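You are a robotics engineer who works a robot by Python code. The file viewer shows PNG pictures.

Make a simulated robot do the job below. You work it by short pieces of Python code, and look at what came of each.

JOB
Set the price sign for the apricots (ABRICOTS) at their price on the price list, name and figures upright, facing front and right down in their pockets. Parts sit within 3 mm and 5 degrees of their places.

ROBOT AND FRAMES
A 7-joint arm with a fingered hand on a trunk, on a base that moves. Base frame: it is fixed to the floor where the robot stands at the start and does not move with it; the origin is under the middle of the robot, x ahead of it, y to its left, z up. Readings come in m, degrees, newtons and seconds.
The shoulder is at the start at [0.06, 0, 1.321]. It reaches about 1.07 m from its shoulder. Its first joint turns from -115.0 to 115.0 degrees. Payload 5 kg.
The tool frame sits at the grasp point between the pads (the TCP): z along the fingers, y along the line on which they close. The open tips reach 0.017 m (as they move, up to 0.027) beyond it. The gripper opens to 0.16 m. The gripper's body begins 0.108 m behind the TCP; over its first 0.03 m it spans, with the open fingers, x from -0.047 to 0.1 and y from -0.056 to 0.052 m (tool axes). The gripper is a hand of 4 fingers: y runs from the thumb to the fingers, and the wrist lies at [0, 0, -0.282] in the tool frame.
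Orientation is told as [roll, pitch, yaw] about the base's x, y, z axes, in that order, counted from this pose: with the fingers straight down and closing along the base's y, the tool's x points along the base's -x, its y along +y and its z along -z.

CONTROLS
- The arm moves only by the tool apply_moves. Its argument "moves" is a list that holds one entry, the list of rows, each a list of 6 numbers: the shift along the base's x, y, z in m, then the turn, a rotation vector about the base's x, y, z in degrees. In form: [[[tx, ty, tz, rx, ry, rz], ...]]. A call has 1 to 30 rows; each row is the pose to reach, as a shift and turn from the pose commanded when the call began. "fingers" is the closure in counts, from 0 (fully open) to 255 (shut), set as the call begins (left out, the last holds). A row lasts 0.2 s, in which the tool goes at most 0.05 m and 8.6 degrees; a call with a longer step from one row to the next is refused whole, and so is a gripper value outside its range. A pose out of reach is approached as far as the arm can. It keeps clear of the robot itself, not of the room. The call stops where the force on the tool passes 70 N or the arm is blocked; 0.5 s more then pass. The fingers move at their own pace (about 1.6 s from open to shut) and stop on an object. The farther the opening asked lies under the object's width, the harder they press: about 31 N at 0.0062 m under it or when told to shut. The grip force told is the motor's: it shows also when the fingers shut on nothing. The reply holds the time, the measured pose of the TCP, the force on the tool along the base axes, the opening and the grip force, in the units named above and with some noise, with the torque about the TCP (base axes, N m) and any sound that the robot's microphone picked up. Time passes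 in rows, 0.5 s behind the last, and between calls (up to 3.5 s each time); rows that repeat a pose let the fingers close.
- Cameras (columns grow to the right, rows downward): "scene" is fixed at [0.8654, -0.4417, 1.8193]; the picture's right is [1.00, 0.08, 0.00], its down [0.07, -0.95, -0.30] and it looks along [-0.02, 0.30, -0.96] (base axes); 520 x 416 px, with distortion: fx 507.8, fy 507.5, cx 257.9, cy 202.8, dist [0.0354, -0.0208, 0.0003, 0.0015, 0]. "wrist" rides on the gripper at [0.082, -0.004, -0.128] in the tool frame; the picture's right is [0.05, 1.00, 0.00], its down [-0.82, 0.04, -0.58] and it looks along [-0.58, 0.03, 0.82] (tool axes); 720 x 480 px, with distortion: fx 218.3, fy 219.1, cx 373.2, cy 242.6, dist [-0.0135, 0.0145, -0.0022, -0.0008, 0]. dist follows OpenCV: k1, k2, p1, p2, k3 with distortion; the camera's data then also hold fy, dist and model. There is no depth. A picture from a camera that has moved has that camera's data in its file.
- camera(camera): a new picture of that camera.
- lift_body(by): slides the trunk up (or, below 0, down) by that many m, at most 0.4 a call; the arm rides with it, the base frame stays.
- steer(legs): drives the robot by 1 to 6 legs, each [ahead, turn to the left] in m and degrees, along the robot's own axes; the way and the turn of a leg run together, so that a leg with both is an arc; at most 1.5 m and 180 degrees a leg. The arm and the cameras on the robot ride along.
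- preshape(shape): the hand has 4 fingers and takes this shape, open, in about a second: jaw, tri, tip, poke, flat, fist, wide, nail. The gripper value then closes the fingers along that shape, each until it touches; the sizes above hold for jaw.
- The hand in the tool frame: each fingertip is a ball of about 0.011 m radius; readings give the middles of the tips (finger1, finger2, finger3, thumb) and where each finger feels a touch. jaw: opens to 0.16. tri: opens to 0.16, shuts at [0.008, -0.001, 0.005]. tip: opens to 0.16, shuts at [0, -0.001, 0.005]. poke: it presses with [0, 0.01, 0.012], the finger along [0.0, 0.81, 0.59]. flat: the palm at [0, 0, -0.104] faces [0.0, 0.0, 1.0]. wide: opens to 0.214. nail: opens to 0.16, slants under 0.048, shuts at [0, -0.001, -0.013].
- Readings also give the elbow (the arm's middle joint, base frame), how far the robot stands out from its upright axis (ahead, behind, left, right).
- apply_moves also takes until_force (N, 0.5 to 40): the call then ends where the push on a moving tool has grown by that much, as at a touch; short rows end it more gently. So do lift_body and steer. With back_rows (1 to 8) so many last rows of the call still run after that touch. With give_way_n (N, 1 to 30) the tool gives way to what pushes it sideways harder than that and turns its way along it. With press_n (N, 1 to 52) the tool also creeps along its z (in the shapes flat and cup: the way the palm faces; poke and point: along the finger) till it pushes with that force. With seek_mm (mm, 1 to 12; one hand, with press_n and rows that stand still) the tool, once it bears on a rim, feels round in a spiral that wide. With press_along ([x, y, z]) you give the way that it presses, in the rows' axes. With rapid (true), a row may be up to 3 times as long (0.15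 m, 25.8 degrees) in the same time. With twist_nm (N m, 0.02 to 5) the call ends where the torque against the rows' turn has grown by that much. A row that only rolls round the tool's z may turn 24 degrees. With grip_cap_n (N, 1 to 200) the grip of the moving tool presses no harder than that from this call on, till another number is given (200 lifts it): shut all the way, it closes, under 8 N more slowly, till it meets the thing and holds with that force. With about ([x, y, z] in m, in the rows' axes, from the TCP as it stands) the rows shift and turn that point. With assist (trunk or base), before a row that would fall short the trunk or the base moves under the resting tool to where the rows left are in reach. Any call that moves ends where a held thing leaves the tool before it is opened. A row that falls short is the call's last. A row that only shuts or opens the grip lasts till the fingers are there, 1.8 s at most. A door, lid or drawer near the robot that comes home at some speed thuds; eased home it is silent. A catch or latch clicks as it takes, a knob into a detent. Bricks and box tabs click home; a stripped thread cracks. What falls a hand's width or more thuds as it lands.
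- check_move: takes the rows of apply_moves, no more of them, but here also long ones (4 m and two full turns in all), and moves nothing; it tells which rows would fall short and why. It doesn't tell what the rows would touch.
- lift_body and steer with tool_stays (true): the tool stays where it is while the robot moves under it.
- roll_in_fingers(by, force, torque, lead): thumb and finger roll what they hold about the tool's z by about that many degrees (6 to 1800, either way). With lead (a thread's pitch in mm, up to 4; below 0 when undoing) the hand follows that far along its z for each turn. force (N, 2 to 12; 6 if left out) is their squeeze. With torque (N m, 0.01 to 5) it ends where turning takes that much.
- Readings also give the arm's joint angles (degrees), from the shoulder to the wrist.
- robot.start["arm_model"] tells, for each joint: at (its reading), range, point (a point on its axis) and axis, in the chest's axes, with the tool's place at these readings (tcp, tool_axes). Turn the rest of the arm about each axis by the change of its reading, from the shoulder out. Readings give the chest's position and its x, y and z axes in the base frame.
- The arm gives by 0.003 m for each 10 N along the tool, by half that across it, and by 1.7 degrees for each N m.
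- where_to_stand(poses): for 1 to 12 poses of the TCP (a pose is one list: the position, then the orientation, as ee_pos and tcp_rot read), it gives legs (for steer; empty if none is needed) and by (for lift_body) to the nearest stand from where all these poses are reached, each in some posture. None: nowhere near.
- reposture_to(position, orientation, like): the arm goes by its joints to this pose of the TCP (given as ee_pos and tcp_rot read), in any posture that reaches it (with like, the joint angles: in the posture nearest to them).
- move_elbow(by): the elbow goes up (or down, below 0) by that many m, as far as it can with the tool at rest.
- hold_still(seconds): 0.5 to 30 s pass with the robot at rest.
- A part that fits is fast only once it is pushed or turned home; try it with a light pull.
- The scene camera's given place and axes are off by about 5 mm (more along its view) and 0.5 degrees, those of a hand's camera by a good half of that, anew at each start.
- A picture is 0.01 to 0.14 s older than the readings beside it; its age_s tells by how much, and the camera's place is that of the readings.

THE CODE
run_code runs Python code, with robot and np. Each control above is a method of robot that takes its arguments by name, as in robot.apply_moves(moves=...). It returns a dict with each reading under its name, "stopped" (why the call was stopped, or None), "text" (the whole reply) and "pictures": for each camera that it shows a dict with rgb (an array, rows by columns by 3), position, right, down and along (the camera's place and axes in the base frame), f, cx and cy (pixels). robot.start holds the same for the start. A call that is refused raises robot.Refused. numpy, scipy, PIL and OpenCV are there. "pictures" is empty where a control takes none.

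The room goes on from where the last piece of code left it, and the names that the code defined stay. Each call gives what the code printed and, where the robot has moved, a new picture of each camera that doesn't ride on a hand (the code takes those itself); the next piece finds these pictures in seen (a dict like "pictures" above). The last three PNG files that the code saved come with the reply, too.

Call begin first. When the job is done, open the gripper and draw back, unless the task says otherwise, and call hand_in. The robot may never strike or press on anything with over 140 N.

Request:
begin()

```text
The code runs in /workdir/runs/start0.
clock: 0.0
ee_pos: [0.3885, -0.3384, 1.0221]
tcp_rot: [0.0, 0.0, 0.0]
force: [-0.4, -0.3, -0.7]
ft_torque: [0.02, 0.0, 0.02]
width: 0.1601
gripper_force: 0.0
shape: jaw
fingertips: [[0.0299, 0.0903, 0.0063], [0.0005, 0.09, 0.0069], [-0.0299, 0.0899, 0.0069], [-0.0002, -0.0916, 0.0036]]
joint angles: [56.0, 33.2, 11.9, 117.6, -21.9, 35.3, -134.0]
elbow: [0.1999, -0.1977, 1.6255]
trunk travel left (down, up): [-0.93, 0.06]
robot x, y, heading: [0.0023, 0.0015, 0.1]
stands out: [0.455, 0.302, 0.345, 0.446]
chest position: [0.0, 0.0004, 1.3196]
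chest axes: [[1.0, 0.0, 0.0], [0.0, 1.0, 0.0001], [0.0, -0.0001, 1.0]]
at 0 s; pictures: scene
```

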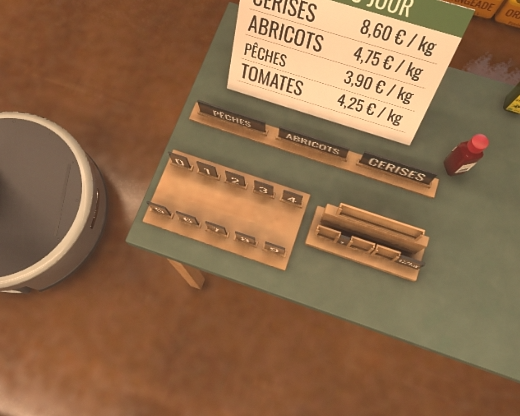

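```python
from PIL import Image
import cv2
print(robot.start.keys())
print(robot.start['arm_model'])
p=robot.start['pictures']['scene']
print({k:v for k,v in p.items() if k!='rgb'})
im=Image.fromarray(p['rgb']); im.resize((1560,1248),Image.LANCZOS).save('s0.png')
r=robot.camera(camera='wrist')
print(r['text'])
w=r['pictures']['wrist']
print({k:v for k,v in w.items() if k!='rgb'})
Image.fromarray(w['rgb']).resize((1440,960),Image.LANCZOS).save('w0.png')
```

```text
dict_keys(['stopped', 'text', 'clock', 'ee_pos', 'tcp_rot', 'force', 'ft_torque', 'width', 'gripper_force', 'shape', 'fingertips', 'joint angles', 'elbow', 'trunk travel left (down, up)', 'robot x, y, heading', 'stands out', 'chest position', 'chest axes', 'pictures', 'arm_model'])
{'at': [56.03, 33.21, 11.86, 117.57, -21.88, 35.27, -133.99], 'range': [[-112.0, 112.0], [-18.0, 155.0], [-147.0, 147.0], [2.0, 147.0], [-164.0, 164.0], [-164.0, 164.0], [-172.0, 172.0]], 'point': [[0.06, 0.0001, -0.0999], [0.06, 0.0001, 0.0001], [0.0955, -0.0526, 0.0972], [0.2031, -0.1979, 0.3026], [0.2776, -0.2607, 0.2136], [0.3885, -0.3382, -0.0169], [0.3885, -0.3382, -0.0869]], 'axis': [[0.0, -0.0001, -1.0], [0.8294, 0.5587, 0.0], [0.3059, -0.4542, 0.8367], [0.7156, 0.6894, 0.1125], [0.4151, -0.2901, -0.8623], [0.6014, 0.623, -0.5002], [0.0001, -0.0001, -1.0]], 'slides': [False, False, False, False, False, False, False], 'tcp': [0.3885, -0.3383, -0.2986], 'tool_axes': [[-1.0, -0.0001, -0.0001], [-0.0001, 1.0, -0.0001], [0.0001, -0.0001, -1.0]]}
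{'position': array([ 0.8654, -0.4417,  1.8193]), 'right': array([0.997 , 0.0776, 0.    ]), 'down': array([ 0.0741, -0.9523, -0.2959]), 'along': array([-0.023 ,  0.2951, -0.9552]), 'f': 507.8, 'cx': 257.9, 'cy': 202.8, 'fy': 507.5, 'dist': array([ 0.0354, -0.0208,  0.0003,  0.0015,  0.    ]), 'model': 'radial', 'age_s': 0.018}
taken
{'position': array([ 0.3075, -0.3426,  1.1501]), 'right': array([-5.250e-02,  9.987e-01,  2.000e-04]), 'down': array([0.8154, 0.0428, 0.5773]), 'along': array([ 0.5765,  0.0306, -0.8166]), 'f': 218.3, 'cx': 373.2, 'cy': 242.6, 'fy': 219.1, 'dist': array([-0.0135,  0.0145, -0.0022, -0.0008,  0.    ]), 'model': 'radial', 'age_s': 0.022}
at 0 s; pictures: s0.png, w0.png
```

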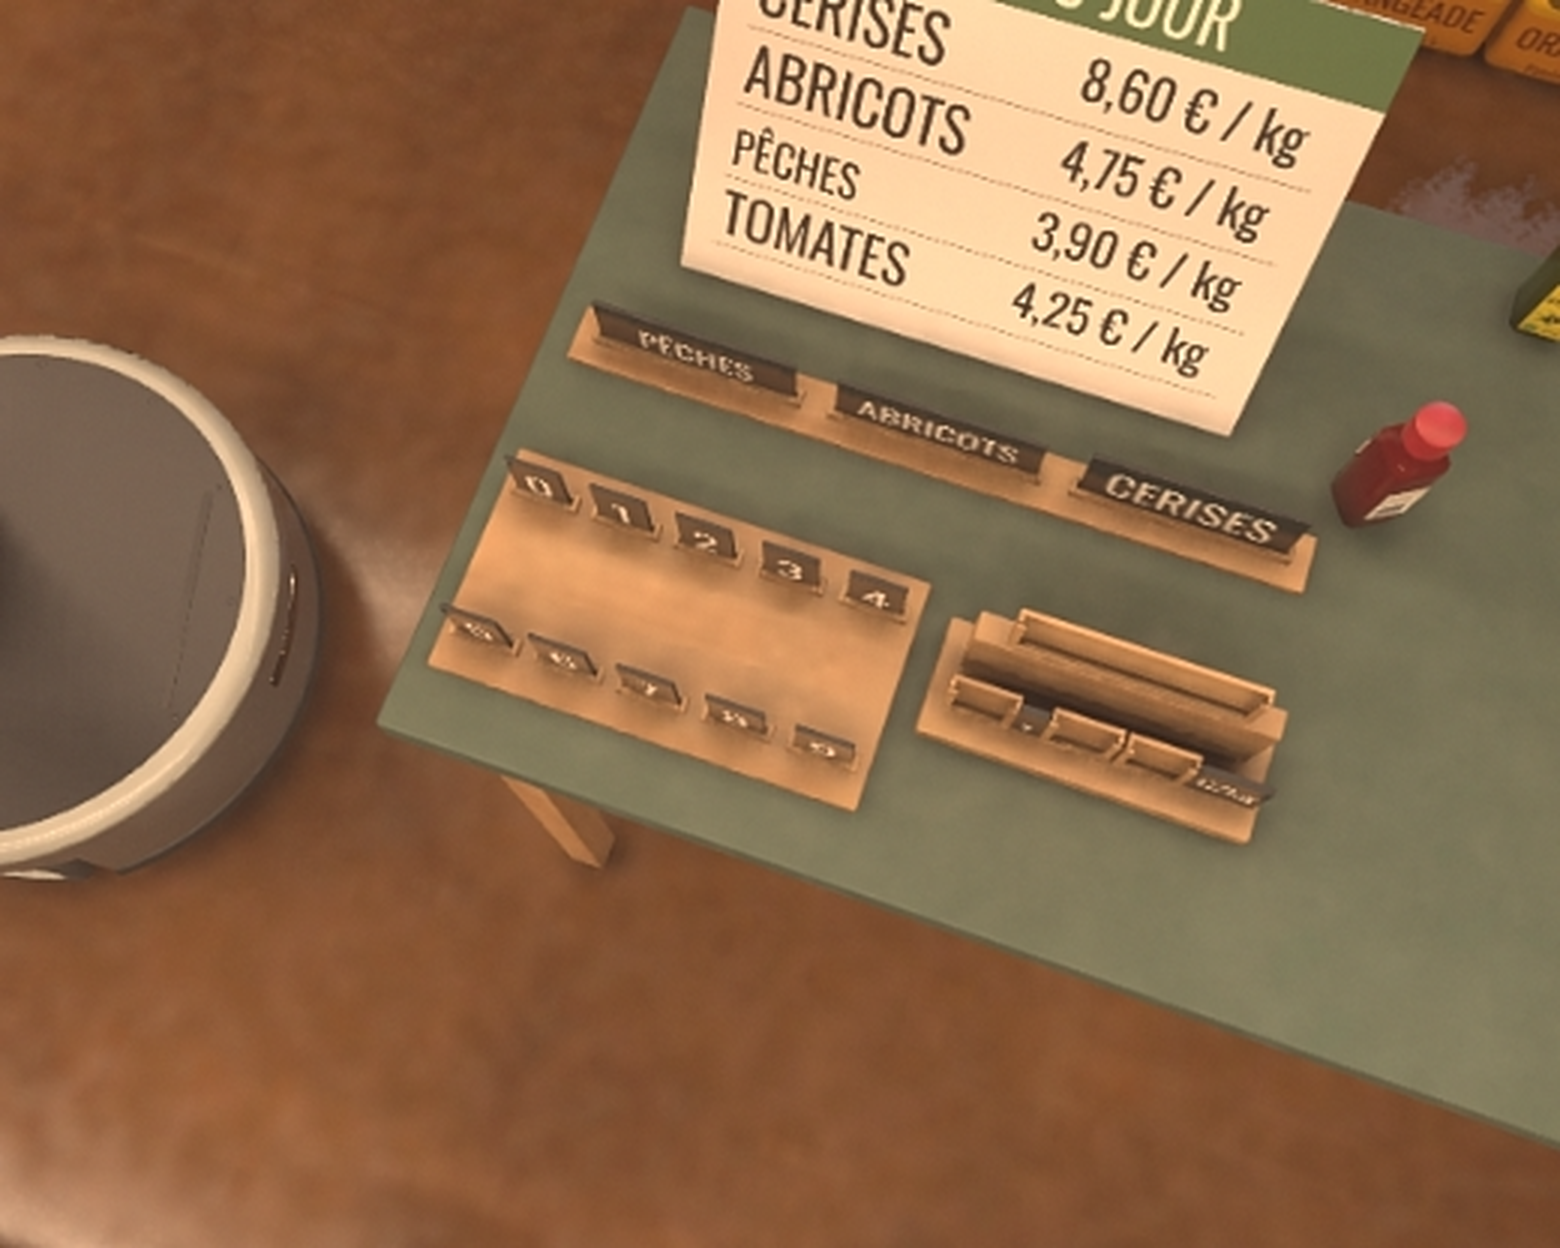

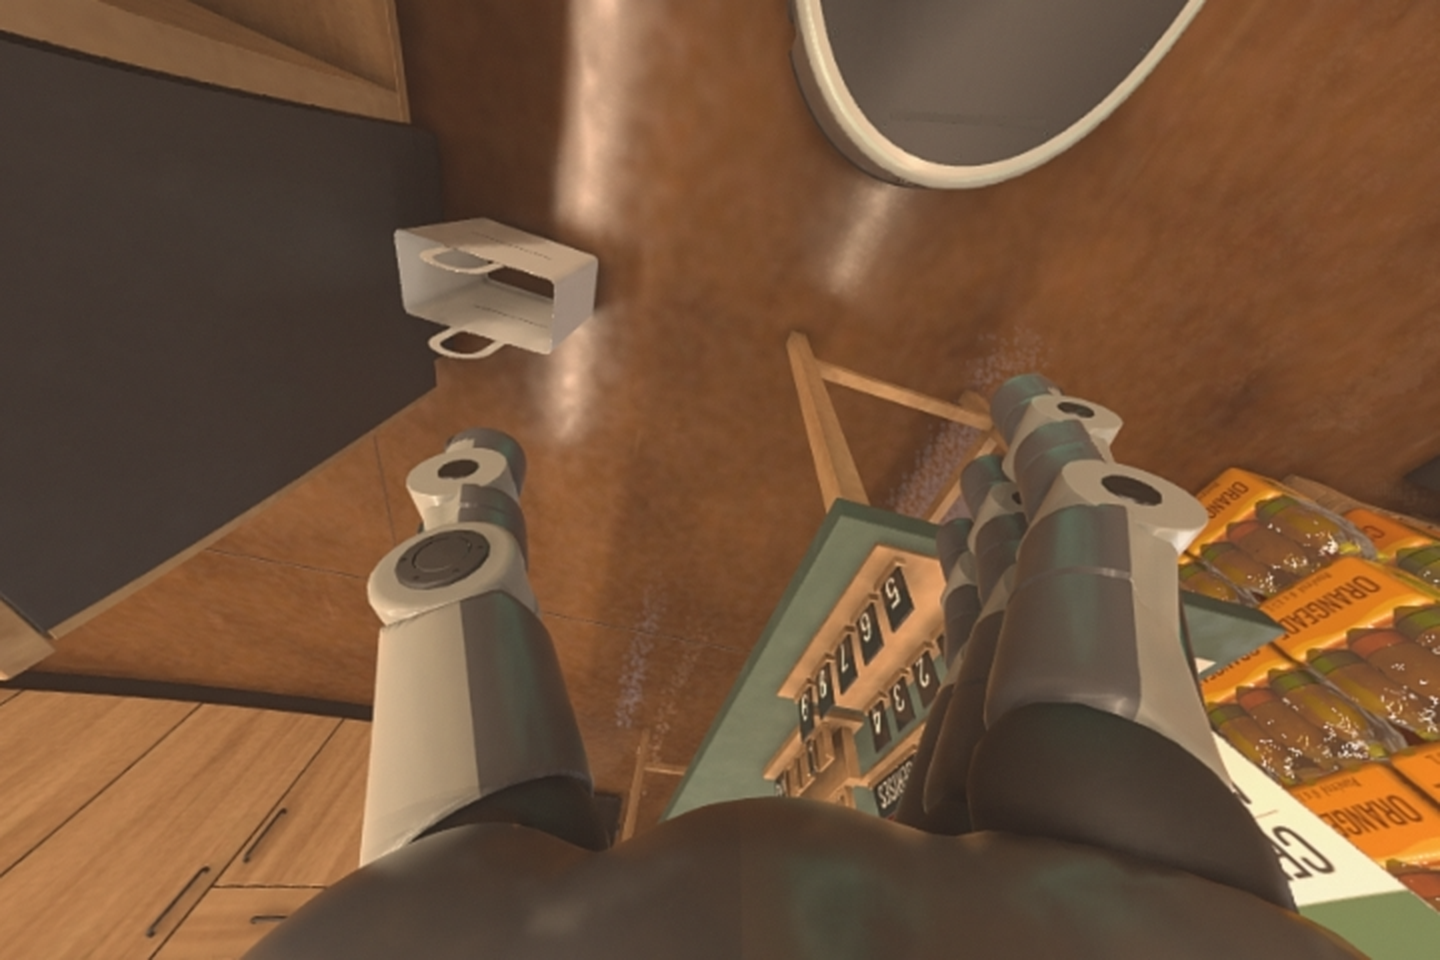

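```python
from scipy.spatial.transform import Rotation as Rot
def Kd(c):
    return np.array([[c['f'],0,c['cx']],[0,c['fy'],c['cy']],[0,0,1.]]), np.array(c['dist'],float)
def Rc(c):
    M=np.array([c['right'],c['down'],c['along']],float).T
    U,S,Vt=np.linalg.svd(M); return U@Vt
def ray(c,u,v):
    K,d=Kd(c)
    x=cv2.undistortPoints(np.array([[[u,v]]],float),K,d)[0,0]
    D=Rc(c)@np.array([x[0],x[1],1]); return np.array(c['position'],float),D/np.linalg.norm(D)
def onz(c,u,v,z):
    o,d=ray(c,u,v); return o+d*(z-o[2])/d[2]
def proj(c,P):
    K,d=Kd(c); P=np.atleast_2d(np.array(P,float))
    Q=(P-c['position'])@Rc(c)
    return cv2.projectPoints(Q,np.zeros(3),np.zeros(3),K,d)[0][:,0]
def tri(obs):
    A=np.zeros((3,3));b=np.zeros(3)
    for c,u,v in obs:
        o,d=ray(c,u,v); M=np.eye(3)-np.outer(d,d); A+=M;b+=M@o
    X=np.linalg.solve(A,b)
    return X,[np.round(proj(c,X)[0]-[u,v],1) for c,u,v in obs]
np.set_printoptions(precision=4,suppress=True,linewidth=160)
S0=p;W0=w
def s3(u,v): return (S0,(u+.5)/3-.5,(v+.5)/3-.5)
def w2(c,u,v): return (c,(u+.5)/2-.5,(v+.5)/2-.5)
print(tri([s3(378,720),w2(W0,838,500)]))
print(tri([s3(429,662),w2(W0,877,544)]))
print(tri([s3(856,810),w2(W0,778,692)]))
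print(tri([s3(918,730),w2(W0,763,775)]))
print(tri([s3(650,688),w2(W0,845,655)]))
print(tri([s3(876,598),w2(W0,878,722)]))
```

```text
(array([ 0.5745, -0.2296,  0.791 ]), [array([-0. ,  2.2]), array([2.2, 0.2])])
(array([ 0.6098, -0.1896,  0.8165]), [array([0.1, 0.9]), array([1. , 0.1])])
(array([ 0.9059, -0.2658,  0.8111]), [array([-0. ,  0.2]), array([0.1, 0. ])])
(array([ 0.9357, -0.2607,  0.9133]), [array([-1.1, 15.7]), array([10.8,  3. ])])
(array([ 0.7641, -0.2011,  0.8433]), [array([0. , 0.1]), array([0.1, 0. ])])
(array([ 0.909 , -0.1291,  0.8488]), [array([0. , 0.2]), array([0.1, 0. ])])
at 0 s; pictures: none, as the robot has not moved
```

```python
def S(u,v,z): 
    c,a,b=s3(u,v); return onz(c,a,b,z)
for n,(u,v,z) in dict(tabFL=(378,720,.8),tabFR=(1558,1140,.8),tabBL=(690,8,.8),signFL=(918,730,.81),signFR=(1248,842,.81),signBL=(953,618,.81),nameL=(568,355,.81),nameR=(1304,592,.81),listL=(682,264,.8),listR=(1230,436,.8),bottle=(1375,500,.8),leg=(600,860,0),base=(322,610,0.05)).items():
    print(n,S(u,v,z))
for n,(u,v,z) in dict(bag1=(597,262,0),bag2=(594,312,0),bag3=(553,352,0.25),c1=(437,385,0),c2=(437,130,0),c3=(410,122,0),cab=(370,720,0),cab2=(0,680,0),leg=(797,337,0),leg2=(640,735,0),leg3=(975,395,0),d=(610,795,0)).items():
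    c,a,b=w2(W0,u,v); print(n,onz(c,a,b,z))
# floor map from the wrist picture
xs=np.arange(-1,3,0.005); ys=np.arange(1.5,-2.5,-0.005)
X,Y=np.meshgrid(xs,ys)
def warp(c,P):
    sh=P.shape[:-1]; P=P.reshape(-1,3)
    Q=(P-c['position'])@Rc(c)
    K,d=Kd(c); z=np.maximum(Q[:,2],1e-6); x=Q[:,0]/z;y=Q[:,1]/z; r2=x*x+y*y
    rad=1+d[0]*r2+d[1]*r2*r2
    xd=x*rad+2*d[2]*x*y+d[3]*(r2+2*x*x); yd=y*rad+d[2]*(r2+2*y*y)+2*d[3]*x*y
    u=K[0,0]*xd+K[0,2]; v=K[1,1]*yd+K[1,2]
    bad=(Q[:,2]<=0.01)|(r2>(5 if c['f']<300 else 0.8)); u[bad]=-100;v[bad]=-100
    return cv2.remap(c['rgb'],u.reshape(sh).astype('f4'),v.reshape(sh).astype('f4'),cv2.INTER_CUBIC)
m=warp(W0,np.stack([X,Y,0*X],-1)).copy()
for g in np.arange(-1,3,.5):
    cv2.line(m,(int((g+1)/.005),0),(int((g+1)/.005),800),(0,255,255),1); cv2.putText(m,str(g),(int((g+1)/.005),12),0,.4,(255,255,255))
for g in np.arange(-2.5,1.6,.5):
    cv2.line(m,(0,int((1.5-g)/.005)),(800,int((1.5-g)/.005)),(0,255,255),1); cv2.putText(m,str(g),(0,int((1.5-g)/.005)),0,.4,(255,255,255))
Image.fromarray(m).save('m.png')
```

```text
tabFL [ 0.5764 -0.2269  0.8   ]
tabFR [ 1.3557 -0.4353  0.8   ]
tabBL [0.7347 0.3666 0.8   ]
signFL [ 0.9444 -0.2076  0.81  ]
signFR [ 1.1644 -0.2658  0.81  ]
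signBL [ 0.9646 -0.1266  0.81  ]
nameL [0.6754 0.0525 0.81  ]
nameR [ 1.2054 -0.0889  0.81  ]
listL [0.7501 0.1391 0.8   ]
listR [1.1587 0.0296 0.8   ]
bottle [ 1.2604 -0.0123  0.8   ]
leg [ 0.6388 -0.2068  0.    ]
base [0.2751 0.0615 0.05  ]
bag1 [ 0.4926 -0.6883  0.    ]
bag2 [ 0.6069 -0.7123  0.    ]
bag3 [ 0.6262 -0.729   0.25  ]
c1 [ 0.8254 -1.1769  0.    ]
c2 [ 0.2706 -0.9769  0.    ]
c3 [ 0.2621 -1.0259  0.    ]
cab [ 2.7111 -2.1742  0.    ]
cab2 [ 2.3128 -3.4313  0.    ]
leg [ 0.6414 -0.1941  0.    ]
leg2 [ 2.8077 -0.7933  0.    ]
leg3 [0.7748 0.3273 0.    ]
d [ 3.6289 -1.0603  0.    ]
at 0 s; pictures: m.png
```

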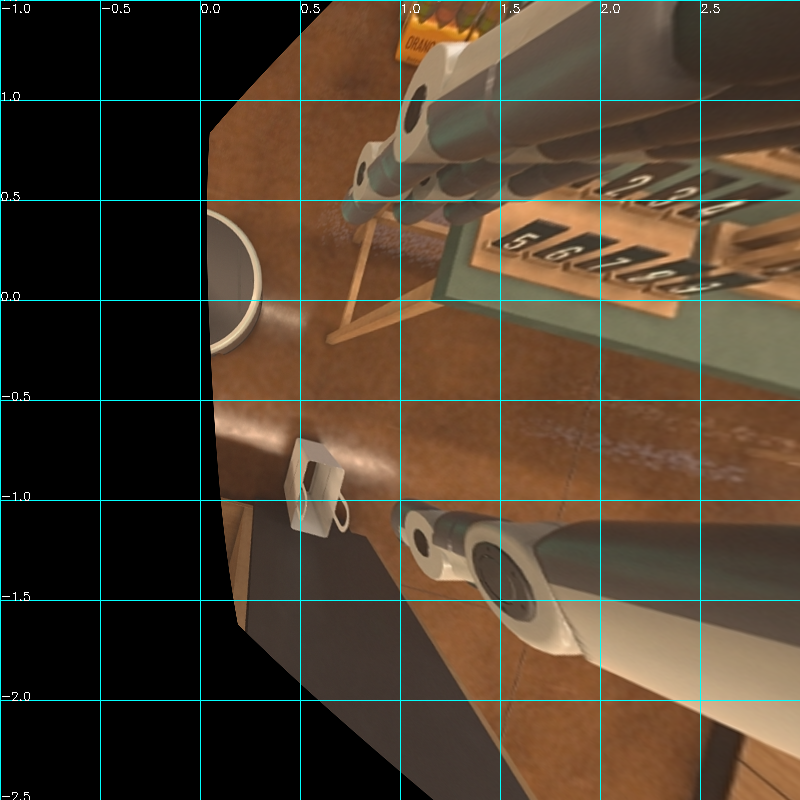

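```python
poses=[]
for P in [(0.64,-0.175,0.86),(0.765,-0.2,0.86),(0.91,-0.125,0.86),(0.935,0.01,0.86),(1.11,-0.225,0.86),(1.11,-0.225,0.98),(1.07,-0.17,1.02),(0.64,-0.175,1.0)]:
    poses.append(list(P)+[0,0,-14.6])
r=robot.where_to_stand(poses=poses); print(r['text'])
poses2=[q[:5]+[165.4] for q in poses]
r=robot.where_to_stand(poses=poses2); print(r['text'])
```

```text
legs: [[0.0, -45.0], [0.7425, 0.0], [0.0, 45.0]]
by: -0.1
legs: [[0.0, -45.0], [0.7425, 0.0], [0.0, 45.0]]
by: -0.1
at 0 s; pictures: scene
```

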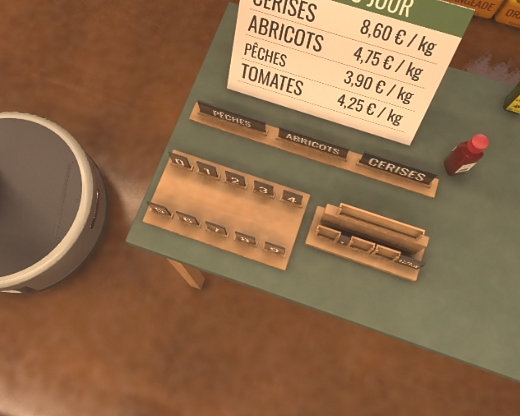

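```python
r=robot.steer(legs=[[0,-13],[0.25,0]]); print(r['text'])
w=robot.camera(camera='wrist')['pictures']['wrist']; W1=w
Image.fromarray(w['rgb']).resize((1440,960),Image.LANCZOS).save('w0.png')
```

```text
clock: 2.9
ee_pos: [0.5484, -0.475, 1.0223]
tcp_rot: [0.0, -0.1, -13.3]
force: [0.8, 0.4, 0.9]
ft_torque: [-0.01, 0.04, 0.01]
width: 0.1601
gripper_force: 0.1
shape: jaw
fingertips: [[0.0301, 0.0894, 0.0059], [-0.0005, 0.0896, 0.0055], [-0.0298, 0.0909, 0.0068], [-0.0002, -0.0916, 0.0036]]
joint angles: [56.0, 33.2, 11.9, 117.6, -21.9, 35.3, -134.0]
elbow: [0.3998, -0.2968, 1.6239]
trunk travel left (down, up): [-0.93, 0.06]
robot x, y, heading: [0.2472, -0.0572, -13.1]
stands out: [0.456, 0.302, 0.345, 0.446]
chest position: [0.2468, -0.0569, 1.3215]
chest axes: [[0.9737, -0.2278, -0.0005], [0.2278, 0.9737, 0.0001], [0.0005, -0.0002, 1.0]]
at 3 s; pictures: scene, w0.png
```

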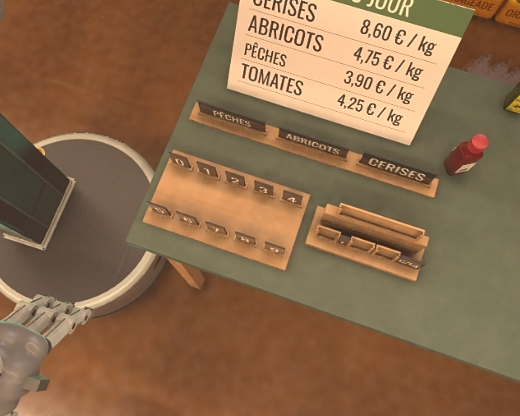

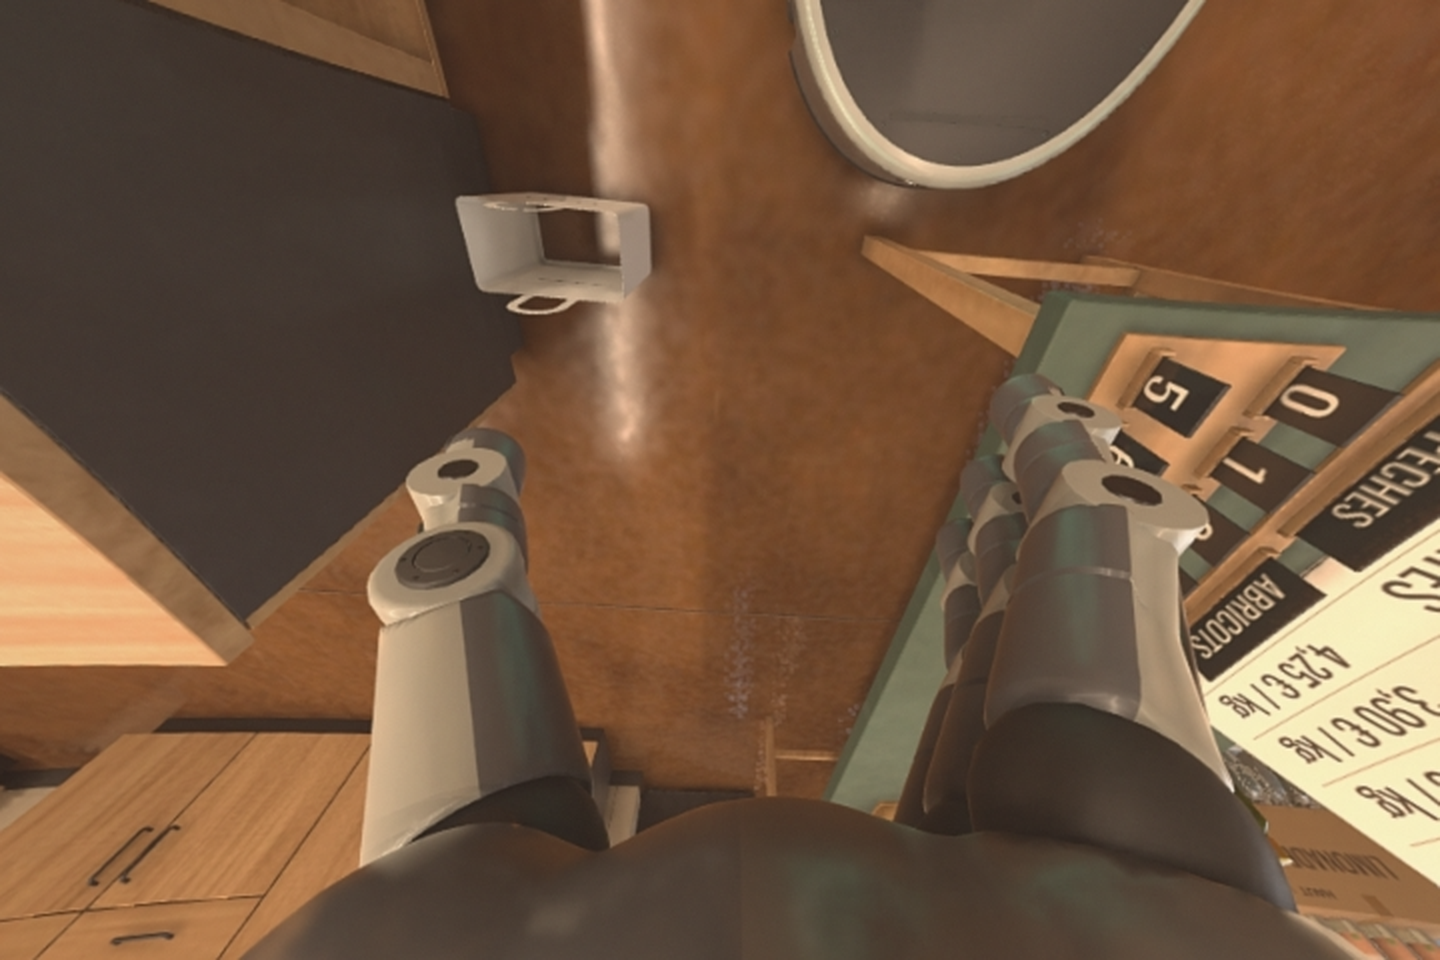

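```python
print('leg',tri([w2(W0,797,337),w2(W1,868,240)]))
print('bar',tri([w2(W0,822,372),w2(W1,915,258)]))
print('bar2',tri([w2(W0,985,418),w2(W1,1135,275)]))
print('corner',tri([w2(W0,838,500),w2(W1,1058,294),s3(378,720)]))
print('rack',tri([w2(W0,877,544),w2(W1,1126,334),s3(429,662)]))
print('t5 topleft',tri([w2(W1,1228,384),s3(442,605)]))
print('t5 topright',tri([w2(W1,1192,435),s3(499,623)]))
print('abr topleft',tri([w2(W1,1324,592),s3(838,383)]))
print('abr topright',tri([w2(W1,1210,680),s3(1047,447)]))
for uv in [(945,186),(820,130),(1100,140),(795,40)]:
    c,a,b=w2(W1,*uv)
    for z in (0.2,0.25): 
        P=onz(c,a,b,z); print(uv,z,P,np.hypot(P[0]-.247,P[1]+.057))
```

```text
leg (array([ 0.6413, -0.1979, -0.0124]), [array([-0.9, -0.8]), array([1.2, 0.6])])
bar (array([ 0.6568, -0.1565,  0.1961]), [array([-0.5, -0.5]), array([0.8, 0.4])])
bar2 (array([0.763 , 0.2723, 0.1859]), [array([1. , 1.2]), array([-1.7, -1.1])])
corner (array([ 0.5786, -0.2314,  0.789 ]), [array([0.8, 1.2]), array([ 4.5, -4.8]), array([2. , 3.4])])
rack (array([ 0.6124, -0.1909,  0.8144]), [array([-0.2,  0.3]), array([ 4.1, -2.7]), array([1.4, 1.9])])
t5 topleft (array([ 0.6314, -0.1686,  0.8797]), [array([ 4.9, -2. ]), array([1.3, 1.8])])
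t5 topright (array([ 0.6685, -0.1768,  0.8796]), [array([ 2.9, -1. ]), array([0.8, 1.3])])
abr topleft (array([0.8752, 0.0128, 0.871 ]), [array([ 3.3, -0.4]), array([0.9, 1.5])])
abr topright (array([ 1.0176, -0.0242,  0.8721]), [array([ 2.2, -0.1]), array([0.7, 1.5])])
(945, 186) 0.2 [ 0.5463 -0.1128  0.2   ] 0.30442359426257276
(945, 186) 0.25 [ 0.5422 -0.1311  0.25  ] 0.30436974463312483
(820, 130) 0.2 [ 0.4291 -0.3275  0.2   ] 0.3260598078705796
(820, 130) 0.25 [ 0.4312 -0.3345  0.25  ] 0.3330442064854931
(1100, 140) 0.2 [0.5303 0.1395 0.2   ] 0.34480055913811275
(1100, 140) 0.25 [0.5271 0.1079 0.25  ] 0.32506174278199895
(795, 40) 0.2 [ 0.3166 -0.3573  0.2   ] 0.3082760659942352
(795, 40) 0.25 [ 0.3246 -0.3627  0.25  ] 0.3154325977217602
at 3 s; pictures: none, as the robot has not moved
```

```python
r=robot.steer(legs=[[0.07,0]]); print(r['text'])
r=robot.lift_body(by=-0.1,tool_stays=True); print(r['text'])
```

```text
clock: 4.4
ee_pos: [0.6154, -0.4905, 1.0225]
tcp_rot: [0.0, -0.1, -13.2]
force: [-0.2, -0.4, 1.0]
ft_torque: [-0.03, -0.04, 0.0]
width: 0.1601
gripper_force: 0.1
shape: jaw
fingertips: [[0.0301, 0.0894, 0.0059], [-0.0005, 0.0896, 0.0055], [-0.0298, 0.0909, 0.0068], [-0.0002, -0.0916, 0.0036]]
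joint angles: [56.0, 33.2, 11.9, 117.6, -21.9, 35.3, -134.0]
elbow: [0.4671, -0.3134, 1.6253]
trunk travel left (down, up): [-0.93, 0.06]
robot x, y, heading: [0.3155, -0.0749, -13.0]
stands out: [0.455, 0.302, 0.345, 0.447]
chest position: [0.3143, -0.0723, 1.3212]
chest axes: [[0.9738, -0.2273, 0.0004], [0.2273, 0.9738, 0.0001], [-0.0004, 0.0, 1.0]]
clock: 6.5
ee_pos: [0.6153, -0.4907, 1.024]
tcp_rot: [0.0, -0.1, -13.2]
force: [0.0, 0.5, -1.0]
ft_torque: [-0.03, 0.0, 0.01]
width: 0.1601
gripper_force: 0.1
shape: jaw
fingertips: [[0.0301, 0.0894, 0.0059], [-0.0005, 0.0896, 0.0055], [-0.0298, 0.0909, 0.0068], [-0.0002, -0.0916, 0.0036]]
joint angles: [58.9, 21.9, 15.1, 116.3, -21.3, 49.8, -141.9]
elbow: [0.4364, -0.2555, 1.5678]
trunk travel left (down, up): [-0.83, 0.16]
robot x, y, heading: [0.3154, -0.0749, -13.0]
stands out: [0.455, 0.302, 0.345, 0.446]
chest position: [0.313, -0.0728, 1.2213]
chest axes: [[0.9738, -0.2273, 0.0], [0.2273, 0.9738, 0.0001], [0.0, -0.0001, 1.0]]
at 7 s; pictures: scene
```

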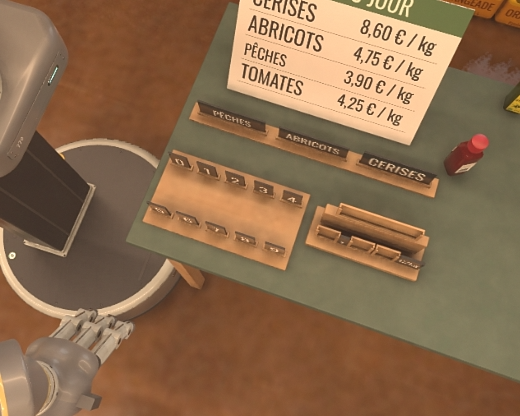

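```python
R0=np.diag([-1.,1,-1])
last=r
def Rof(rpy): return Rot.from_euler('xyz',rpy,degrees=True).as_matrix()@R0
def rpyof(R): return Rot.from_matrix(R@R0.T).as_euler('xyz',degrees=True)
TH=-14.6
def Rz(a): return Rot.from_euler('z',a,degrees=True).as_matrix()
O=np.array([0.5764,-0.2269,0.0]); RT=Rz(TH)
def T2B(q): return O+np.array(q,float)@RT.T
def B2T(P): return (np.array(P,float)-O)@RT
def short(r):
    print('t',r['clock'],'T',B2T(r['ee_pos']),'rot',r['tcp_rot'],'F',r['force'],'M',r['ft_torque'],'w',r['width'],'g',r['gripper_force'],'stop',r['stopped'])
def rows_to(P,R,step=0.03,ang=6,frm=None):
    p0=np.array(last['ee_pos']) if frm is None else frm[0]; Ra=Rof(last['tcp_rot']) if frm is None else frm[1]
    d=np.array(P)-p0; rv=Rot.from_matrix(R@Ra.T).as_rotvec(degrees=True)
    n=int(max(1,np.ceil(np.linalg.norm(d)/step),np.ceil(np.linalg.norm(rv)/ang)))
    return [list(map(float,np.r_[d,rv]*(i+1)/n)) for i in range(n)]
def do(rows,quiet=False,**k):
    global last
    last=robot.apply_moves(moves=[rows],**k)
    if not quiet or last['stopped']: short(last)
    return last
def go(q,rpy,step=0.03,ang=6,hold=1,quiet=False,**k):
    rows=rows_to(T2B(q),Rof(rpy),step,ang)
    assert len(rows)<=30,len(rows)
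    rows=rows+[rows[-1]]*min(hold,30-len(rows))
    return do(rows,quiet=quiet,**k)
def chk(q,rpy):
    rows=rows_to(T2B(q),Rof(rpy),0.05,8)
    print(robot.check_move(moves=[rows])['text'])
views={}
def snap(name,save=True,scale=2):
    global last
    h=robot.hold_still(seconds=0.5); last=h
    w=robot.camera(camera='wrist')['pictures']['wrist']; w=dict(w)
    w['ee']=np.array(h['ee_pos']); w['rpy']=np.array(h['tcp_rot']); w['tips']=h['fingertips']; w['joints']=h['joint angles']
    views[name]=w
    if save: Image.fromarray(w['rgb']).resize((720*scale,480*scale),Image.LANCZOS).save(name+'.png')
    return w
last=robot.preshape(shape='tip'); print(last['text'])
snap('tipopen')
do([[0]*6]*2,fingers=200); print(last['text'])
snap('tip200')
```

```text
clock: 7.4
ee_pos: [0.6153, -0.4906, 1.0235]
tcp_rot: [0.0, -0.1, -13.2]
force: [-0.4, -0.7, -0.7]
ft_torque: [0.0, 0.0, -0.02]
width: 0.1601
gripper_force: 0.0
shape: tip
fingertips: [[0.03, 0.1233, -0.0126], [-0.0005, 0.0896, 0.0055], [-0.0304, 0.1227, -0.0131], [-0.0005, -0.0932, 0.004]]
joint angles: [58.9, 22.0, 15.1, 116.3, -21.3, 49.8, -141.8]
elbow: [0.4364, -0.2555, 1.5678]
trunk travel left (down, up): [-0.83, 0.16]
robot x, y, heading: [0.3154, -0.0749, -13.0]
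stands out: [0.456, 0.302, 0.345, 0.447]
chest position: [0.313, -0.0728, 1.2214]
chest axes: [[0.9738, -0.2273, 0.0], [0.2273, 0.9738, 0.0001], [0.0, -0.0001, 1.0]]
t 11.0 T [ 0.1046 -0.245   1.0216] rot [0.0, -0.1, -13.2] F [0.0, -0.2, -0.6] M [0.02, -0.01, -0.02] w 0.0333 g 0.0 stop None
clock: 11.0
ee_pos: [0.6159, -0.4904, 1.0216]
tcp_rot: [0.0, -0.1, -13.2]
force: [0.0, -0.2, -0.6]
mean force: [0.03, -0.04, -0.08]
ft_torque: [0.02, -0.01, -0.02]
width: 0.0333
gripper_force: 0.0
shape: tip
fingertips: [[0.0303, 0.1232, -0.0119], [-0.0004, 0.0268, 0.0062], [-0.0299, 0.1251, -0.0151], [0.0003, -0.0292, 0.0035]]
joint angles: [58.9, 22.0, 15.1, 116.3, -21.3, 49.7, -141.8]
elbow: [0.4364, -0.2555, 1.5678]
joints allow a turn about the tool's z of: [360.0, -60.0]
trunk travel left (down, up): [-0.83, 0.16]
robot x, y, heading: [0.3154, -0.0749, -13.0]
stands out: [0.456, 0.302, 0.345, 0.421]
chest position: [0.3131, -0.0728, 1.2214]
chest axes: [[0.9738, -0.2273, 0.0], [0.2273, 0.9738, 0.0001], [0.0, -0.0001, 1.0]]
at 12 s; pictures: scene, tipopen.png, tip200.png
```

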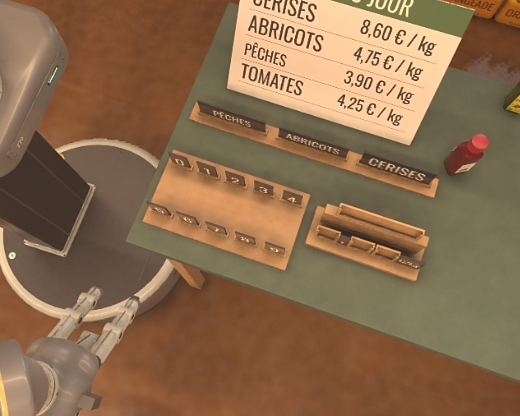

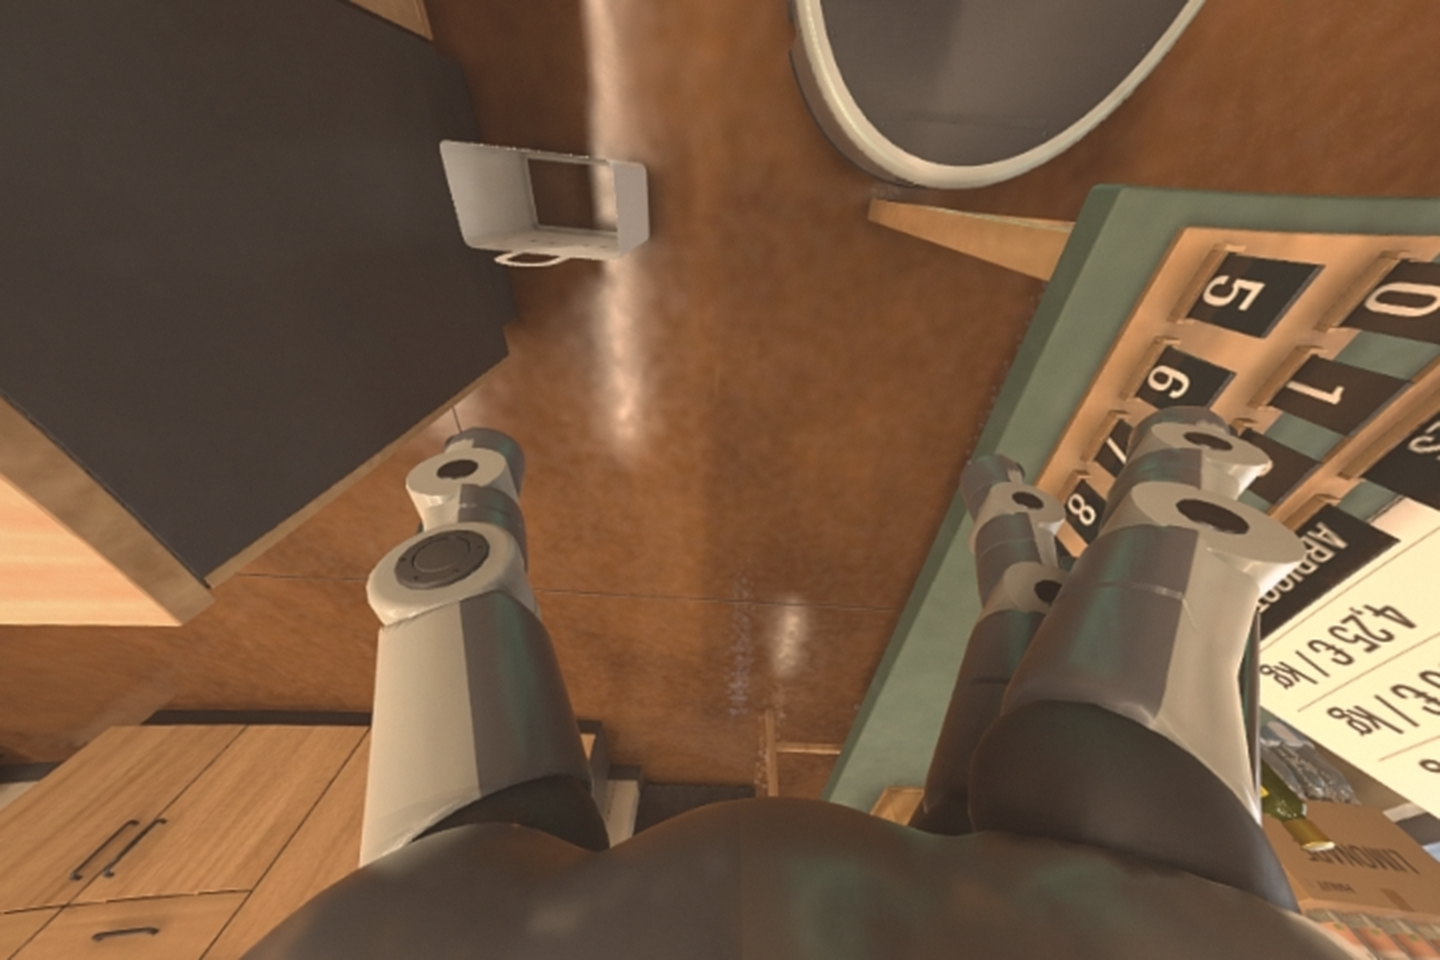

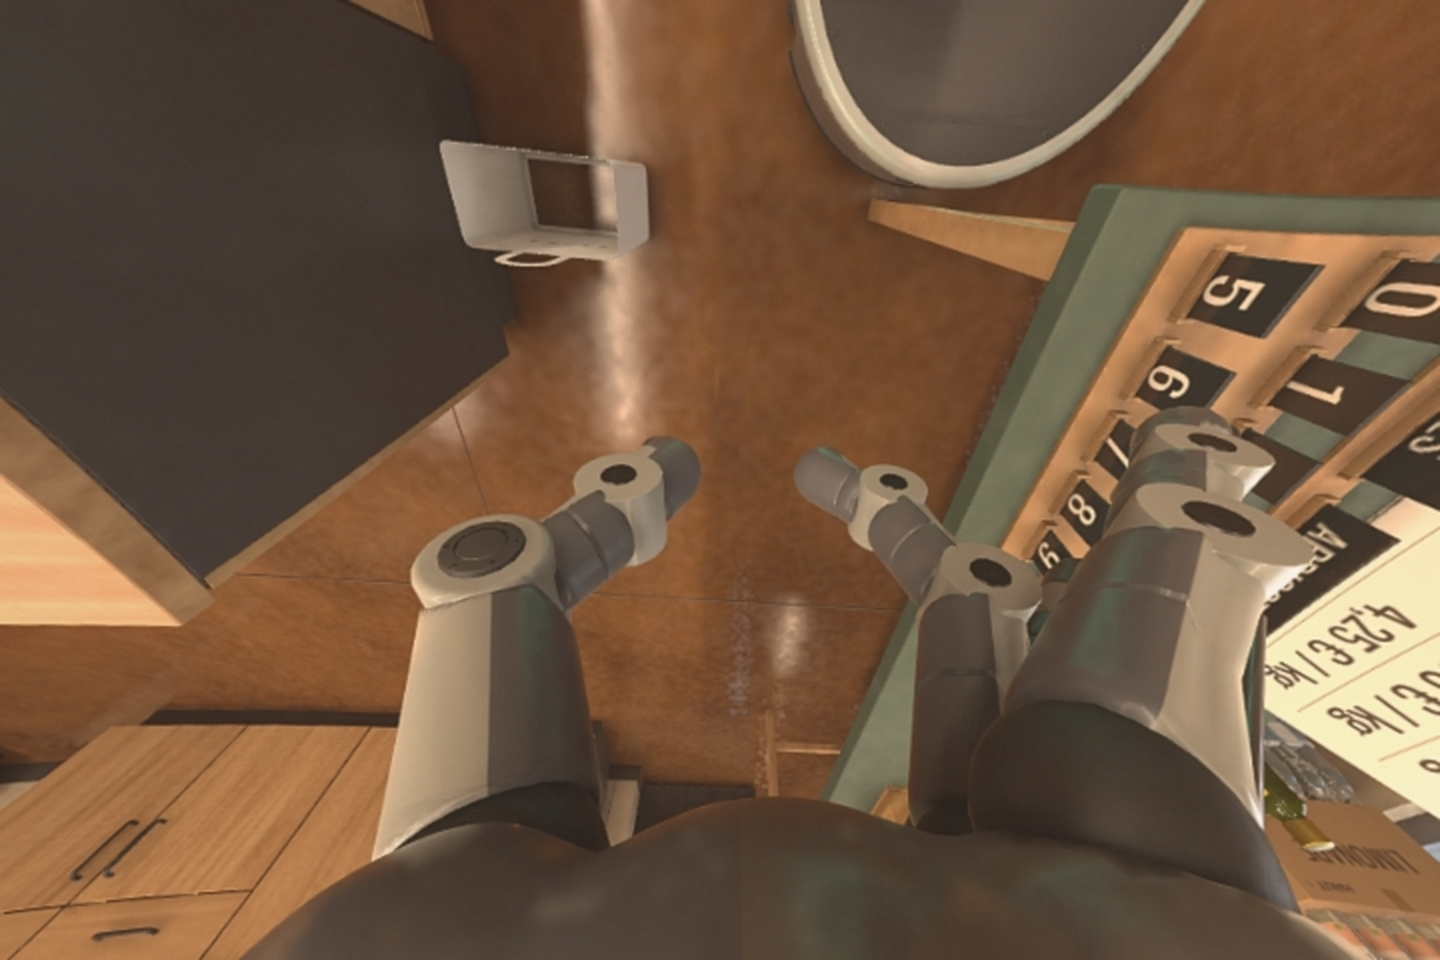

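```python
do([[0]*6]*2,fingers=0,quiet=True)
Y0=[0,0,TH]
go([0.15,0.07,1.02],Y0); snap('a1')
go([0.33,0.12,1.02],Y0); snap('a2')
go([0.50,0.13,1.02],Y0); snap('a3'); print(last['text'])
```

```text
t 15.9 T [0.1511 0.0707 1.0182] rot [-0.3, 0.1, -14.3] F [-0.2, 0.2, 0.8] M [-0.01, 0.0, 0.03] w 0.1598 g 0.1 stop None
t 18.2 T [0.3275 0.1173 1.0232] rot [-0.1, 0.0, -14.9] F [-0.4, 0.9, 0.3] M [0.0, -0.03, -0.04] w 0.1598 g 0.0 stop None
t 20.5 T [0.4998 0.1309 1.0199] rot [0.3, -0.1, -14.5] F [-0.3, -0.6, 0.5] M [0.0, -0.03, -0.02] w 0.1598 g 0.0 stop None
clock: 21.0
ee_pos: [1.0935, -0.2262, 1.0195]
tcp_rot: [0.3, -0.2, -14.5]
force: [0.4, 0.2, 0.1]
mean force: [0.0, 0.11, 0.32]
ft_torque: [0.01, 0.0, 0.0]
width: 0.1598
gripper_force: 0.0
shape: tip
fingertips: [[0.0301, 0.125, -0.0154], [-0.0009, 0.0899, 0.007], [-0.0299, 0.1251, -0.0151], [0.0, -0.0933, 0.004]]
joint angles: [5.7, 59.0, 17.9, 51.2, -40.6, 85.0, -104.4]
elbow: [0.71, -0.1906, 1.3916]
trunk travel left (down, up): [-0.83, 0.16]
robot x, y, heading: [0.3154, -0.0749, -13.0]
stands out: [0.849, 0.302, 0.345, 0.345]
chest position: [0.3132, -0.0727, 1.2214]
chest axes: [[0.9738, -0.2273, -0.0002], [0.2273, 0.9738, -0.0001], [0.0002, 0.0, 1.0]]
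at 21 s; pictures: scene, a1.png, a2.png, a3.png
```

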